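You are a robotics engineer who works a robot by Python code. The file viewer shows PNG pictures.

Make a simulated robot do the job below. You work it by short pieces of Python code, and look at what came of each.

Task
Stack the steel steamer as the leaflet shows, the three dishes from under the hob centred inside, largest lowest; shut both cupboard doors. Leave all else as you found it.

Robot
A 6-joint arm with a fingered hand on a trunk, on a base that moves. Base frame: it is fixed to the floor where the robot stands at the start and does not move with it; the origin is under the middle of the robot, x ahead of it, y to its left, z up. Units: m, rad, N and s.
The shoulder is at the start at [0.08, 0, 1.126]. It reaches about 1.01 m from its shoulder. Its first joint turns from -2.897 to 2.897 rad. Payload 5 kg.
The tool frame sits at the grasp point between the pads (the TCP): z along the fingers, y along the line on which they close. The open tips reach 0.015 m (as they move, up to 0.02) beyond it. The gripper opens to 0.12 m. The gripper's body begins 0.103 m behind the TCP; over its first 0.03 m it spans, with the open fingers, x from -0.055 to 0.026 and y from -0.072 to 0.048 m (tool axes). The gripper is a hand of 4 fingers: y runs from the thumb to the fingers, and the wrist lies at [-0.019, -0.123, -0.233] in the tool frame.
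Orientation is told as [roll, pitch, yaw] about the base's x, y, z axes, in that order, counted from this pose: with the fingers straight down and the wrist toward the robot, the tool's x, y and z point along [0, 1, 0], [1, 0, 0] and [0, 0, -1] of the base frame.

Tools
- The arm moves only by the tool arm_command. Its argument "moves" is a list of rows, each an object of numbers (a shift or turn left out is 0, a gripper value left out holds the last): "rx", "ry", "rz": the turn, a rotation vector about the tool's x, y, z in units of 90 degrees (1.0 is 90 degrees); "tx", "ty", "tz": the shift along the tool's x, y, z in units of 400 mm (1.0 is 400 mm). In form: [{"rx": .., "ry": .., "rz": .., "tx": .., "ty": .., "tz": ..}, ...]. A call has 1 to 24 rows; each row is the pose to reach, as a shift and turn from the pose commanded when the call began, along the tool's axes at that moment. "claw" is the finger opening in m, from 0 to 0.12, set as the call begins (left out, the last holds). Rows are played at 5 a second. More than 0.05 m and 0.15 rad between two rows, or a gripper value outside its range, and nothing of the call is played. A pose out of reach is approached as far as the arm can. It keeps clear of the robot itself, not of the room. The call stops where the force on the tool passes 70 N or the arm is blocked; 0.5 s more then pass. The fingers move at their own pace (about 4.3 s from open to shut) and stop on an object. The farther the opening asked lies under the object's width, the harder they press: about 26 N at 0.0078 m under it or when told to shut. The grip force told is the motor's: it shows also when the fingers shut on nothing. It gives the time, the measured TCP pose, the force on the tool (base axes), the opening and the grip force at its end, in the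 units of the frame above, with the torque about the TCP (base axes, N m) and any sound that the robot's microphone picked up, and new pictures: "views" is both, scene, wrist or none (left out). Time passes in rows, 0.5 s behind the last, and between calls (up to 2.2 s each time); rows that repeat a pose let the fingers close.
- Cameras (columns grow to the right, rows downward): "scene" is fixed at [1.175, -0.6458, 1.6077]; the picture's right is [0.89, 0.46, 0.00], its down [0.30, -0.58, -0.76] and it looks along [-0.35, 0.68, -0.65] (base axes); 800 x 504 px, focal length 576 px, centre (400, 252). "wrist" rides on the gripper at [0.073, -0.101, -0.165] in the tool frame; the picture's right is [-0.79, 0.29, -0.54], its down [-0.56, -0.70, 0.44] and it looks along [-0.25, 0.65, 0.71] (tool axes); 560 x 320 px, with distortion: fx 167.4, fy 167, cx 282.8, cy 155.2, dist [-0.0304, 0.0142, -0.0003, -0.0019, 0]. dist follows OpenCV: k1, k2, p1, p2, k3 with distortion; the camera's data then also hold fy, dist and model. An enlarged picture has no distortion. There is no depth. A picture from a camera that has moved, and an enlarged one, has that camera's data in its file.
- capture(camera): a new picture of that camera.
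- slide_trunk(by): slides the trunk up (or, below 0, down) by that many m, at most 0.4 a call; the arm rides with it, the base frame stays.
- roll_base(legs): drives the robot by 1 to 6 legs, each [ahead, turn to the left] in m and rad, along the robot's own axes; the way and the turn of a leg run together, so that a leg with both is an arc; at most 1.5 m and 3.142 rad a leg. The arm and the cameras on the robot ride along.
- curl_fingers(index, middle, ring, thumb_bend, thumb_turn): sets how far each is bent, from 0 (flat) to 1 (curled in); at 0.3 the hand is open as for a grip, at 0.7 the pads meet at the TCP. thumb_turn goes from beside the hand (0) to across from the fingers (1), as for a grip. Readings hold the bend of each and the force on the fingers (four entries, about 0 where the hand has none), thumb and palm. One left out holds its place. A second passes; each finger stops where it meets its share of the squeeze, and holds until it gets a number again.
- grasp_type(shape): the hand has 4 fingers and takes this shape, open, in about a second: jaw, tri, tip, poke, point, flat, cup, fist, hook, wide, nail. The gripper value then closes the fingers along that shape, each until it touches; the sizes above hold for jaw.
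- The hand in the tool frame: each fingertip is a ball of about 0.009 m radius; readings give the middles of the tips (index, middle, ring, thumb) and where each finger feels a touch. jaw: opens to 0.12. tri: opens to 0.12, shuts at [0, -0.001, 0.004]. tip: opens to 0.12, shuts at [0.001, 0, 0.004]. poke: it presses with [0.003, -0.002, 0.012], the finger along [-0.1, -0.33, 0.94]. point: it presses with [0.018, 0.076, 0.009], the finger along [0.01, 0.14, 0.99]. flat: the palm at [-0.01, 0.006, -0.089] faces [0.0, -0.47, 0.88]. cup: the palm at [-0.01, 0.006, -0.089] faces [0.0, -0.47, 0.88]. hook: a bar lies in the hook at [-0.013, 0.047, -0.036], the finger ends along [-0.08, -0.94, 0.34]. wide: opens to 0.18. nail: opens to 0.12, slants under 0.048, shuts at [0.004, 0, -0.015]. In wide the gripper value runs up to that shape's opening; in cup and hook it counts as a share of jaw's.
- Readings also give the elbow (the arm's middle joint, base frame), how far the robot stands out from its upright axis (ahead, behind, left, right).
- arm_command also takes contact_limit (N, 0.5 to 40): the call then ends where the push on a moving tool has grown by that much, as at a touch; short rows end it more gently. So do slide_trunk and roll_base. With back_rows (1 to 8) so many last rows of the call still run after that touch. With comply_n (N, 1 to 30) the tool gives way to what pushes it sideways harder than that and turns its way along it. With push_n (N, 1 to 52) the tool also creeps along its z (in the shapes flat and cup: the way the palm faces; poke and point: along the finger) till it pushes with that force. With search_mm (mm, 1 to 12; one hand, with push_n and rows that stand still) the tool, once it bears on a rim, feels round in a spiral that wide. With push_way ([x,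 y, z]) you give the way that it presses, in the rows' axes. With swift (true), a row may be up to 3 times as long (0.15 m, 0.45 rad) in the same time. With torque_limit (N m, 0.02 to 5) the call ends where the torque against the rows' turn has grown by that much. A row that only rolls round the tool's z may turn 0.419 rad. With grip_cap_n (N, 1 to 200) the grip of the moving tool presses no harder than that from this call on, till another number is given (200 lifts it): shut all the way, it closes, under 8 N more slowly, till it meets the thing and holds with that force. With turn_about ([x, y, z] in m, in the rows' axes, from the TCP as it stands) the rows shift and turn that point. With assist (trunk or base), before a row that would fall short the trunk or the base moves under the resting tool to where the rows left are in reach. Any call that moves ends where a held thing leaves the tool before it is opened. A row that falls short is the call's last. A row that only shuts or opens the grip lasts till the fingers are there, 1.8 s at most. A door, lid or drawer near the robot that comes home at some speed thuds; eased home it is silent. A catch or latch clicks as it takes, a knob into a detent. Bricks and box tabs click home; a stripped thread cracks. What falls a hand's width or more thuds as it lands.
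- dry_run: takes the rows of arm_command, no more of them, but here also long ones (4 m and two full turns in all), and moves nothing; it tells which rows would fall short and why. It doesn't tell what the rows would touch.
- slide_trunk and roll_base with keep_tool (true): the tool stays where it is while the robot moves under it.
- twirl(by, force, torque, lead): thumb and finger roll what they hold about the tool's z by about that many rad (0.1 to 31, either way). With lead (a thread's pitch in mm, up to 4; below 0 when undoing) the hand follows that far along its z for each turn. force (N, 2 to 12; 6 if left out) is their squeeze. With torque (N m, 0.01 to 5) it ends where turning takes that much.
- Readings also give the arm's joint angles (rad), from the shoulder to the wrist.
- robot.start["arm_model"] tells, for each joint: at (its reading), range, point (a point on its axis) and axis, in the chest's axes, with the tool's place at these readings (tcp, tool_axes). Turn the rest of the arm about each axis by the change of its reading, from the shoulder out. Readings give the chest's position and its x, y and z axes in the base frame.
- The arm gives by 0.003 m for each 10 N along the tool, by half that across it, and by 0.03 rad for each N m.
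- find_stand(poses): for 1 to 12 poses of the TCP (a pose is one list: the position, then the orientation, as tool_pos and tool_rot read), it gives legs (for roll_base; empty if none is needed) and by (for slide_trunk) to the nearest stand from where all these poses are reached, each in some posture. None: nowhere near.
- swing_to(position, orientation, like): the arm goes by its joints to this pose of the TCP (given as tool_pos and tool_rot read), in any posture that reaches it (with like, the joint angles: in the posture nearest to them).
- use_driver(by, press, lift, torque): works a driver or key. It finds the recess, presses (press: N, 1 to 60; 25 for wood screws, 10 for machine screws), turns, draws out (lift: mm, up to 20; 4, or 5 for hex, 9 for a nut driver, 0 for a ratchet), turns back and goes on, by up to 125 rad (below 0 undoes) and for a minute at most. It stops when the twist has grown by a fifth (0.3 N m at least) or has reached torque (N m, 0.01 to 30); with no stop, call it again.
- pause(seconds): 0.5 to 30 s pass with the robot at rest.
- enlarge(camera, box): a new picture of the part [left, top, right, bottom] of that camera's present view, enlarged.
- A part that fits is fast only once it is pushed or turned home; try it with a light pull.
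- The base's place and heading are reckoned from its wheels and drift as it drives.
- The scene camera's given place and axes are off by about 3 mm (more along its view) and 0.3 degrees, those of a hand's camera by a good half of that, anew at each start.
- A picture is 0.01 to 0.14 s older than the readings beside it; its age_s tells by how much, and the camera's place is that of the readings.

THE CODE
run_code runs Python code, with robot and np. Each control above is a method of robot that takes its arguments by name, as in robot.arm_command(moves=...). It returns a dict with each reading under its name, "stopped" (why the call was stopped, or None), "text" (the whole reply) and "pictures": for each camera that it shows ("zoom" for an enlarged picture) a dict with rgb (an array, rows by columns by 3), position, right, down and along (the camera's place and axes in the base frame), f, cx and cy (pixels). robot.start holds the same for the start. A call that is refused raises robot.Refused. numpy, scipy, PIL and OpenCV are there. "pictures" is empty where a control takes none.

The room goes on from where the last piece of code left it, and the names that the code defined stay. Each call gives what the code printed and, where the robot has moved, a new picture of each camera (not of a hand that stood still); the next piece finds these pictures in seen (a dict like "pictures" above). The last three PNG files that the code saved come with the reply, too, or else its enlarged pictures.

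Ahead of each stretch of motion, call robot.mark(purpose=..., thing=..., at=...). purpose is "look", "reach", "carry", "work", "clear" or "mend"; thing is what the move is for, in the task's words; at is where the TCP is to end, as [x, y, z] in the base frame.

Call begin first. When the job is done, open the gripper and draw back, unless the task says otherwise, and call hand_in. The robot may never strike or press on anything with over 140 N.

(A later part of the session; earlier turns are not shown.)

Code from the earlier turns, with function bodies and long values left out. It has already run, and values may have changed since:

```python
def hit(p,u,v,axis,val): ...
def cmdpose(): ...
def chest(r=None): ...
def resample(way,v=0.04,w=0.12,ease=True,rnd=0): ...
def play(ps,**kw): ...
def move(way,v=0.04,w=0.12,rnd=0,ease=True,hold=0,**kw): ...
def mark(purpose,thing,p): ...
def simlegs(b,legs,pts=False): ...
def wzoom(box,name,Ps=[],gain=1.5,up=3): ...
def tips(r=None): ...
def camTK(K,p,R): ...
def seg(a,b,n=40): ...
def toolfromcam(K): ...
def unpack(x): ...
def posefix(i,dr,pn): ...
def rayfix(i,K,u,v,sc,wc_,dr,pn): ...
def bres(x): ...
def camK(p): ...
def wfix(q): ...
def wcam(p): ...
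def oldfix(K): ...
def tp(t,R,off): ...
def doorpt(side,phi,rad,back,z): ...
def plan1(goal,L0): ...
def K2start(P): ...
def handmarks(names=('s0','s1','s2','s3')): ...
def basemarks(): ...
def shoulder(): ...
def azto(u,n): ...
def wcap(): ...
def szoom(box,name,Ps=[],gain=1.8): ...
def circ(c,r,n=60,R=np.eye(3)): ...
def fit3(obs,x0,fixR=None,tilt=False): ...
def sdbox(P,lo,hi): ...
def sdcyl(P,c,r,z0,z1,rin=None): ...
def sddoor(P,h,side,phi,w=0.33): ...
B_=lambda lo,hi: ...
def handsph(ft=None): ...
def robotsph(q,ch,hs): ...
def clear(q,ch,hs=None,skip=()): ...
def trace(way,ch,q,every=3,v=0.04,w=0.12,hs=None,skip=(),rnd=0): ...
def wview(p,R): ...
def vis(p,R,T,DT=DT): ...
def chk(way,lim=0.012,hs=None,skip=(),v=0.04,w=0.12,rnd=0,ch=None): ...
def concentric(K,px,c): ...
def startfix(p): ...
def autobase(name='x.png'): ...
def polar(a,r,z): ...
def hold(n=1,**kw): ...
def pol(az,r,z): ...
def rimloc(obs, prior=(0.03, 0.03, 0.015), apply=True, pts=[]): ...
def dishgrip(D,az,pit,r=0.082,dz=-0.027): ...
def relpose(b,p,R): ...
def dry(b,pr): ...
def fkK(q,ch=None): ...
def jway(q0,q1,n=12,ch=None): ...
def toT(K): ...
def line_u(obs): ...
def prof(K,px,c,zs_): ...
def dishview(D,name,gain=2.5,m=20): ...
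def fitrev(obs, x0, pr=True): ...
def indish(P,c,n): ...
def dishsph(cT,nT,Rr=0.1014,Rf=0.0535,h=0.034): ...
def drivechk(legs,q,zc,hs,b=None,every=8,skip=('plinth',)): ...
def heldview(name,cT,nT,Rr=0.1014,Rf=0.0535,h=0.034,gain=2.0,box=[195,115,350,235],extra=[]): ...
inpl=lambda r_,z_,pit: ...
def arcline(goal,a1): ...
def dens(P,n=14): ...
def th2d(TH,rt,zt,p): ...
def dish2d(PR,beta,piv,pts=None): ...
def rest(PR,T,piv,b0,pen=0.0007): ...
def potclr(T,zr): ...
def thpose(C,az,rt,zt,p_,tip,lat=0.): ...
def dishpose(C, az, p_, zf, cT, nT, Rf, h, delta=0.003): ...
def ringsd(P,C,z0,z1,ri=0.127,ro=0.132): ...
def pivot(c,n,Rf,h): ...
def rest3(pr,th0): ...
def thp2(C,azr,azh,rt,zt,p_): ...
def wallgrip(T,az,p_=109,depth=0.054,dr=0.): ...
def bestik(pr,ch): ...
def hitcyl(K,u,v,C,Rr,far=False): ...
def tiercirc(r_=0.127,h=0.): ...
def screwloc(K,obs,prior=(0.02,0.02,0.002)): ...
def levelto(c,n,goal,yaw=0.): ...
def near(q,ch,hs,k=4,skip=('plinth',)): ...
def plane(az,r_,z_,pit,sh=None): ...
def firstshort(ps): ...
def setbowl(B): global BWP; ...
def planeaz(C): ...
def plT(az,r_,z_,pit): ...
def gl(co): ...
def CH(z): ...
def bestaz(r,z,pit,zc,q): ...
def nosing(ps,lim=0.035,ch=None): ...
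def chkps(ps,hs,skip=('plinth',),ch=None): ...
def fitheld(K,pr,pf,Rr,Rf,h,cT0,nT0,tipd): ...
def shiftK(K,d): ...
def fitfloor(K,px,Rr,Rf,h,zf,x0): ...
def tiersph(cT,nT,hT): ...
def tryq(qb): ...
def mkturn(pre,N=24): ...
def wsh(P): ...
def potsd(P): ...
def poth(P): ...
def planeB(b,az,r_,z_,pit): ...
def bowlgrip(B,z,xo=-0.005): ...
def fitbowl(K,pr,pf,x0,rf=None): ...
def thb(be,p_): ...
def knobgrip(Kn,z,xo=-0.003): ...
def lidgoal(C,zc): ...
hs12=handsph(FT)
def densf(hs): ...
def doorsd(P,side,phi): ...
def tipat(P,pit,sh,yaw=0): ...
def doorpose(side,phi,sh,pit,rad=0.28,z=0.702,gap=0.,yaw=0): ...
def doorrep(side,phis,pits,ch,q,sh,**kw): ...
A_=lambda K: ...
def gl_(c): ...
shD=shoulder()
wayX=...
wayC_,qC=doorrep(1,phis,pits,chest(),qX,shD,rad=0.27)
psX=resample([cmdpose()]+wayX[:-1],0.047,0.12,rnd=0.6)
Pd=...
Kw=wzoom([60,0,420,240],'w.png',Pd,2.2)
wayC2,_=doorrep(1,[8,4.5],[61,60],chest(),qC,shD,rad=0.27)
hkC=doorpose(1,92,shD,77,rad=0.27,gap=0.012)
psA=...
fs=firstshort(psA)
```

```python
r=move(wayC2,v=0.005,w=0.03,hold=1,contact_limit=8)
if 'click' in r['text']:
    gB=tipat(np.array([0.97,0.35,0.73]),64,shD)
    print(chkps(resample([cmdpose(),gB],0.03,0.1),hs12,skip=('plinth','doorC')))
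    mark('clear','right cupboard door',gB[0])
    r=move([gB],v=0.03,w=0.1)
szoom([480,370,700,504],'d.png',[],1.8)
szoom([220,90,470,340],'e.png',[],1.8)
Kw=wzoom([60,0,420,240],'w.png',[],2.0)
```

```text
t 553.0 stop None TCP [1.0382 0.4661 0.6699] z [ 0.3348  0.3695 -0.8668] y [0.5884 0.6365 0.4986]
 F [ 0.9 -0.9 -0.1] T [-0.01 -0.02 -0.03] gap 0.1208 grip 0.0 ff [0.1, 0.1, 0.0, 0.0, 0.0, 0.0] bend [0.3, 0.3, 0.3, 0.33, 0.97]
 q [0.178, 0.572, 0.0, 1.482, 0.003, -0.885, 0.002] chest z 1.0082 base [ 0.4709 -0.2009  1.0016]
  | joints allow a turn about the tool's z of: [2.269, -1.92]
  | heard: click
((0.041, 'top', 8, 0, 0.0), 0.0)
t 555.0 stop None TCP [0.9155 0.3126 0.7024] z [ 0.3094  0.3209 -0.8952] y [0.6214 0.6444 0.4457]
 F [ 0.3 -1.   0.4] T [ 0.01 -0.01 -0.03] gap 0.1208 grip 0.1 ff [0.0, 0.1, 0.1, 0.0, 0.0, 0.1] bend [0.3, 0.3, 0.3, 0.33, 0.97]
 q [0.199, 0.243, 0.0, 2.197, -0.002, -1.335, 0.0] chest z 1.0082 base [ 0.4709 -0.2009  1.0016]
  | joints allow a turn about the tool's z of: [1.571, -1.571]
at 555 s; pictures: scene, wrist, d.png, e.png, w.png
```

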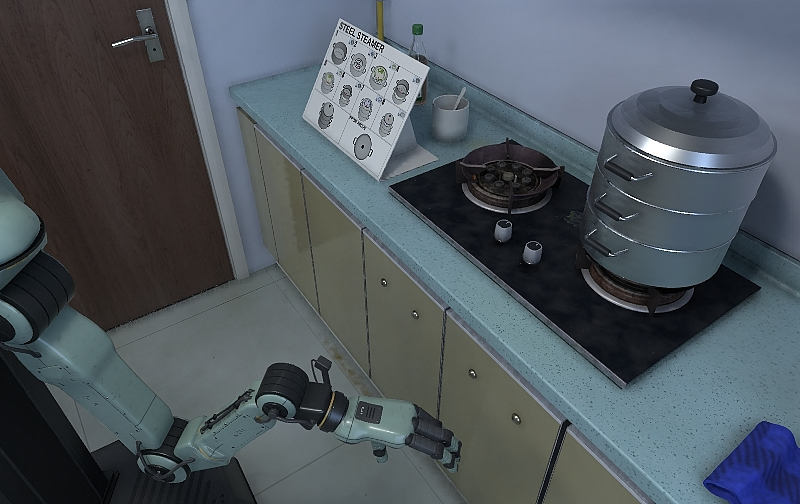

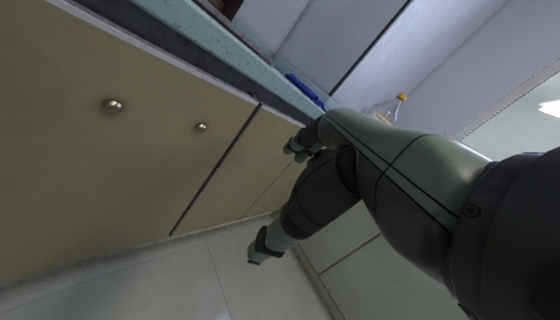

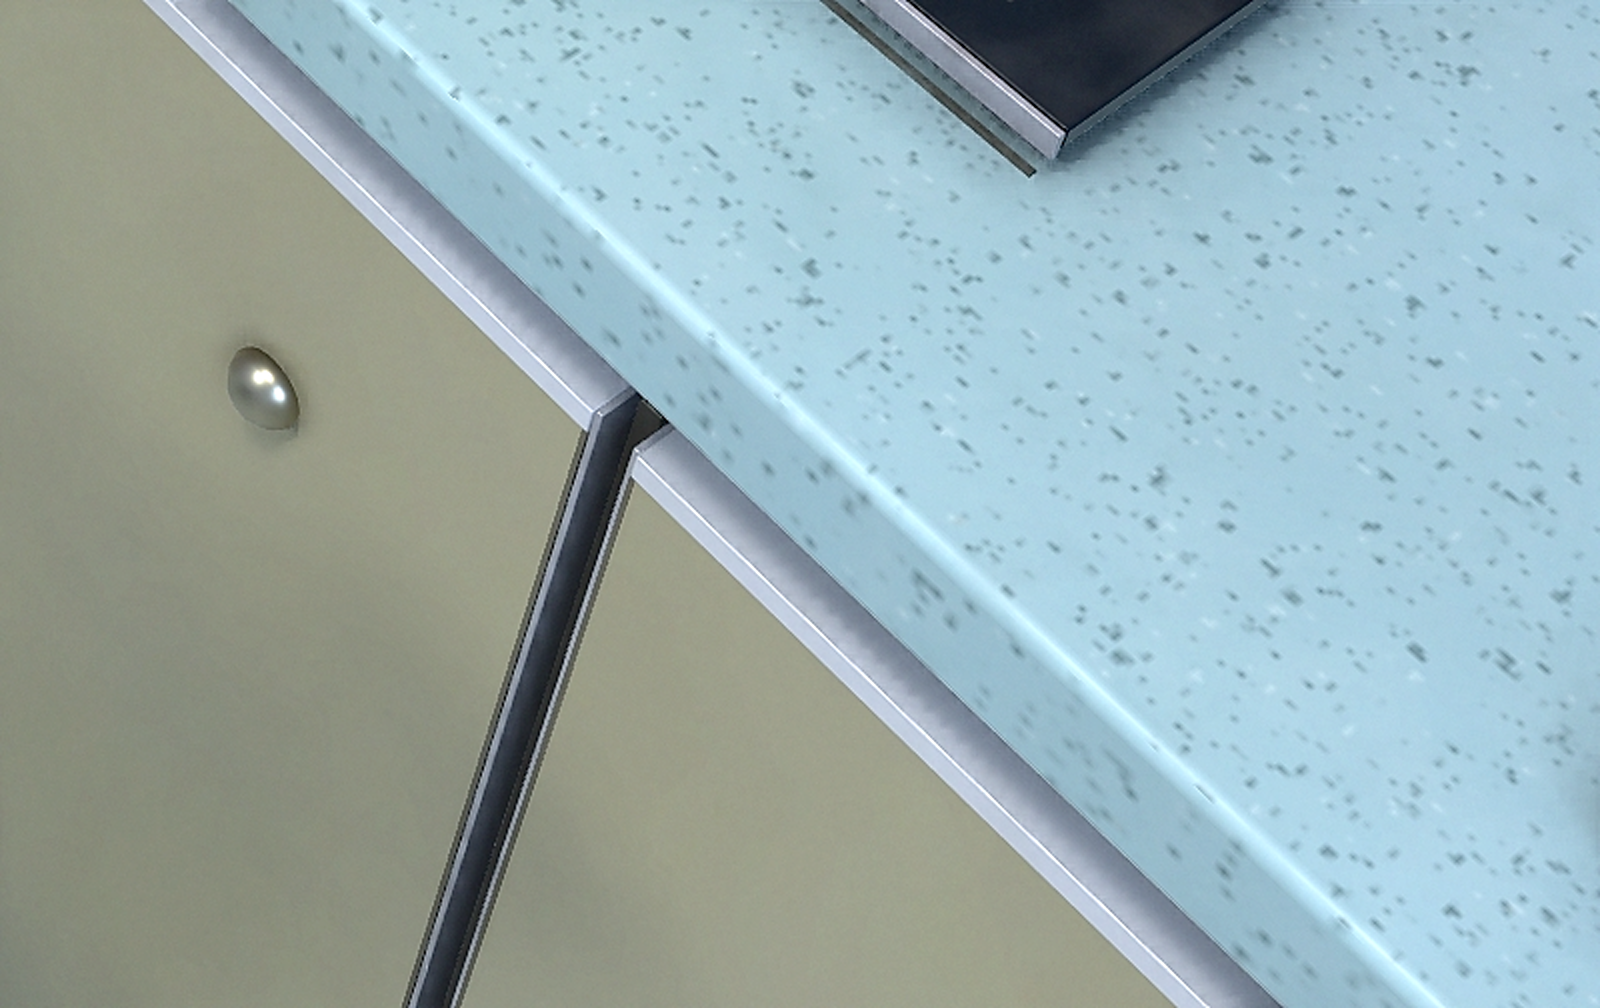

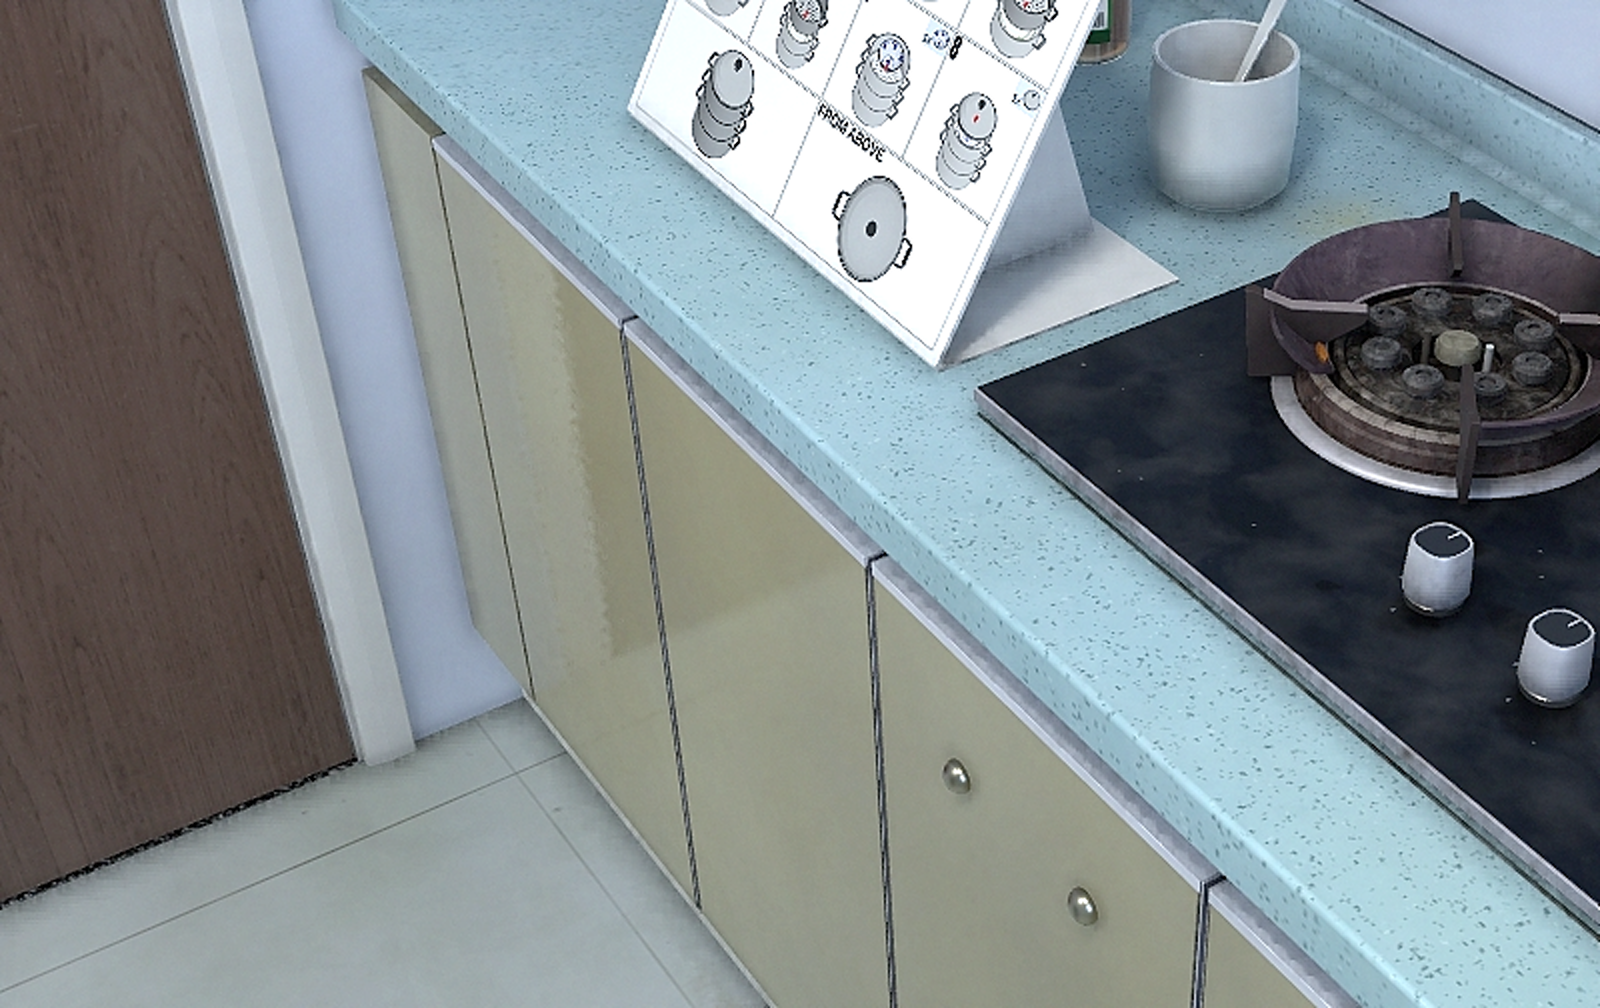

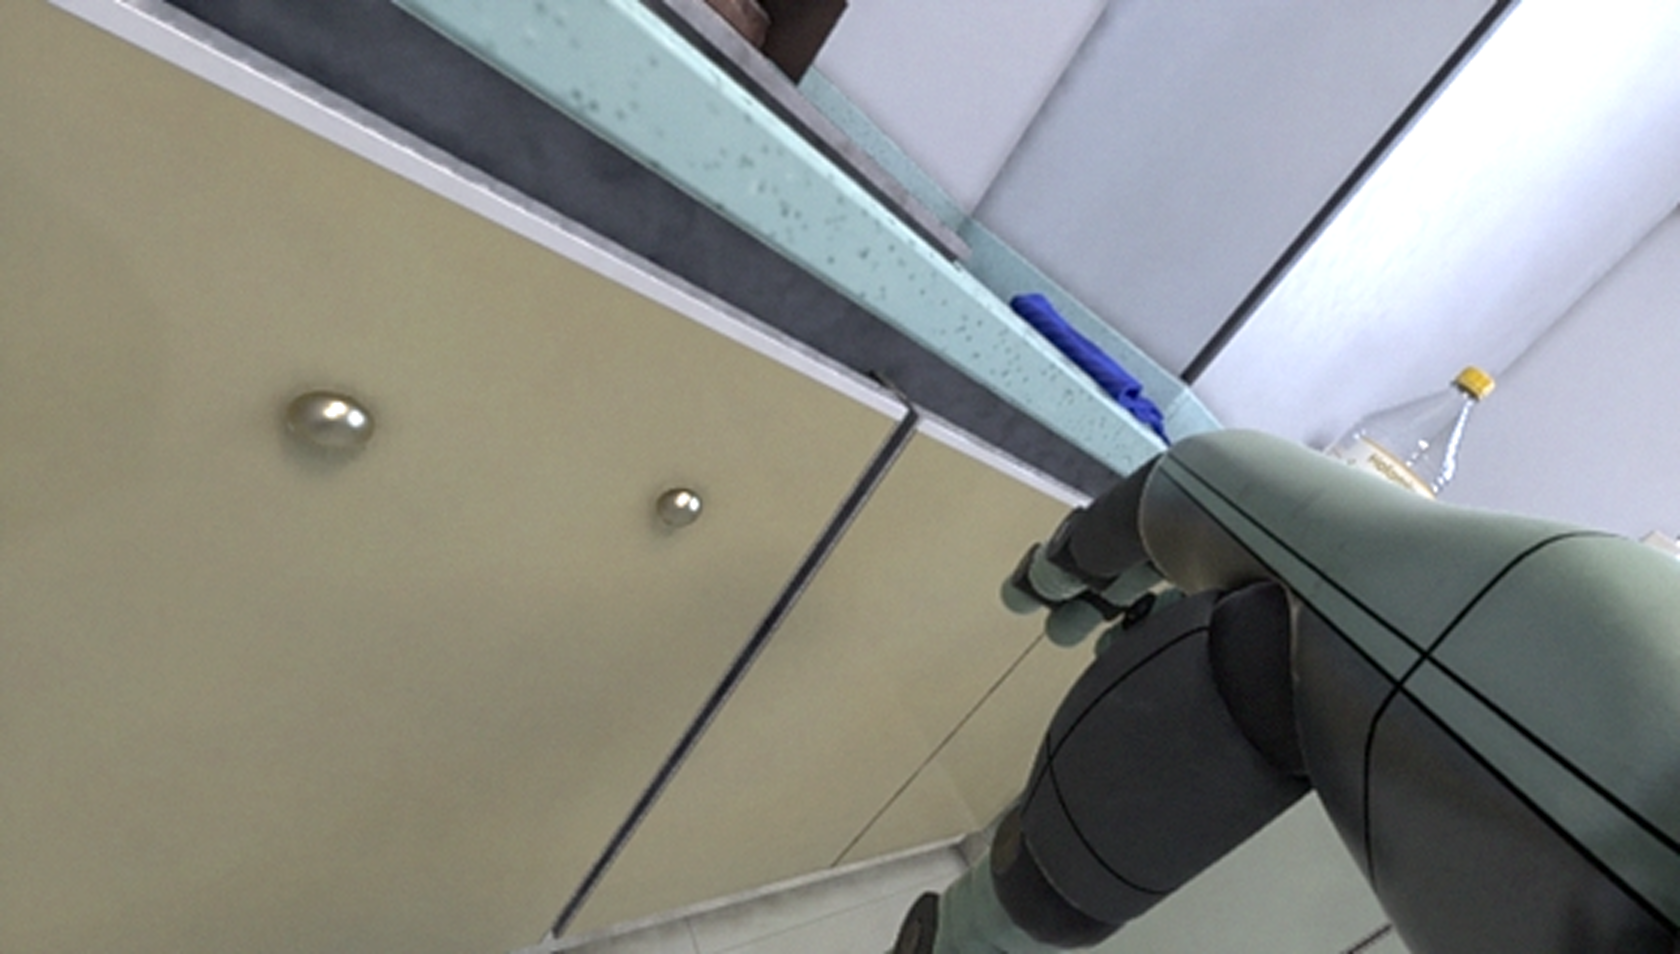

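```python
from PIL import Image
a_=robot.start['pictures']['scene']['rgb'];b_=robot.capture(camera='scene')['pictures']['scene']['rgb']
Image.fromarray(np.clip(np.vstack([a_,b_]).astype(float)*1.4,0,255).astype('uint8')).save('cmp.png')
```

```text
at 555 s; pictures: cmp.png
```

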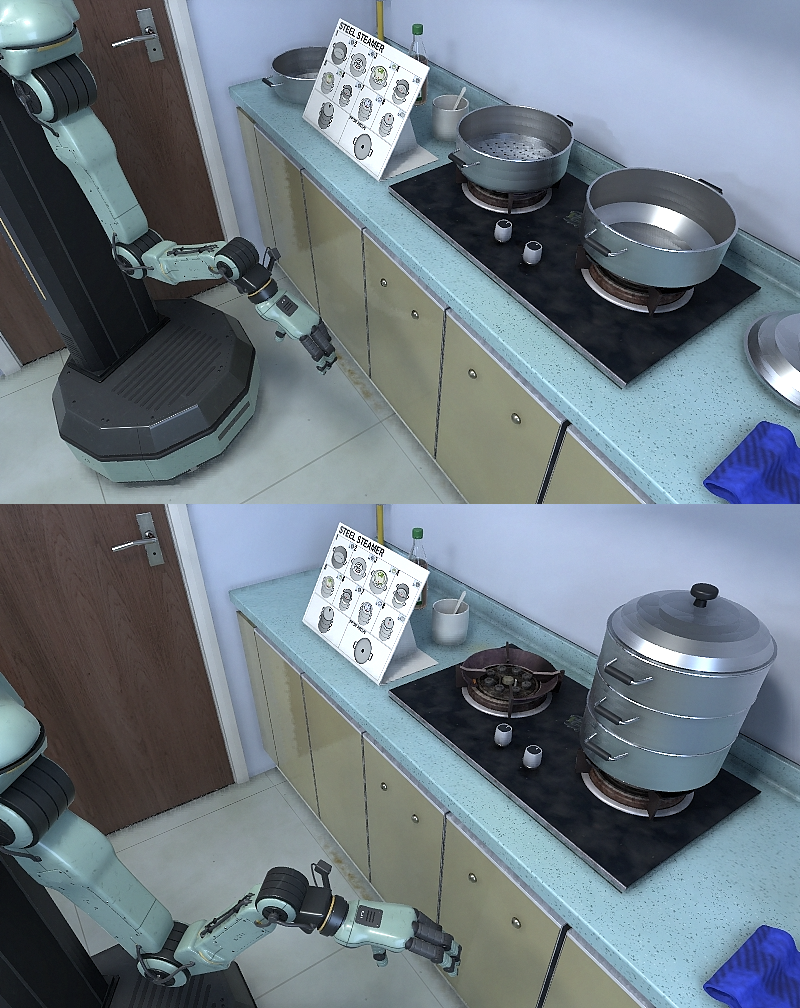

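Request:
hand_in()

```text
Handed in.
```

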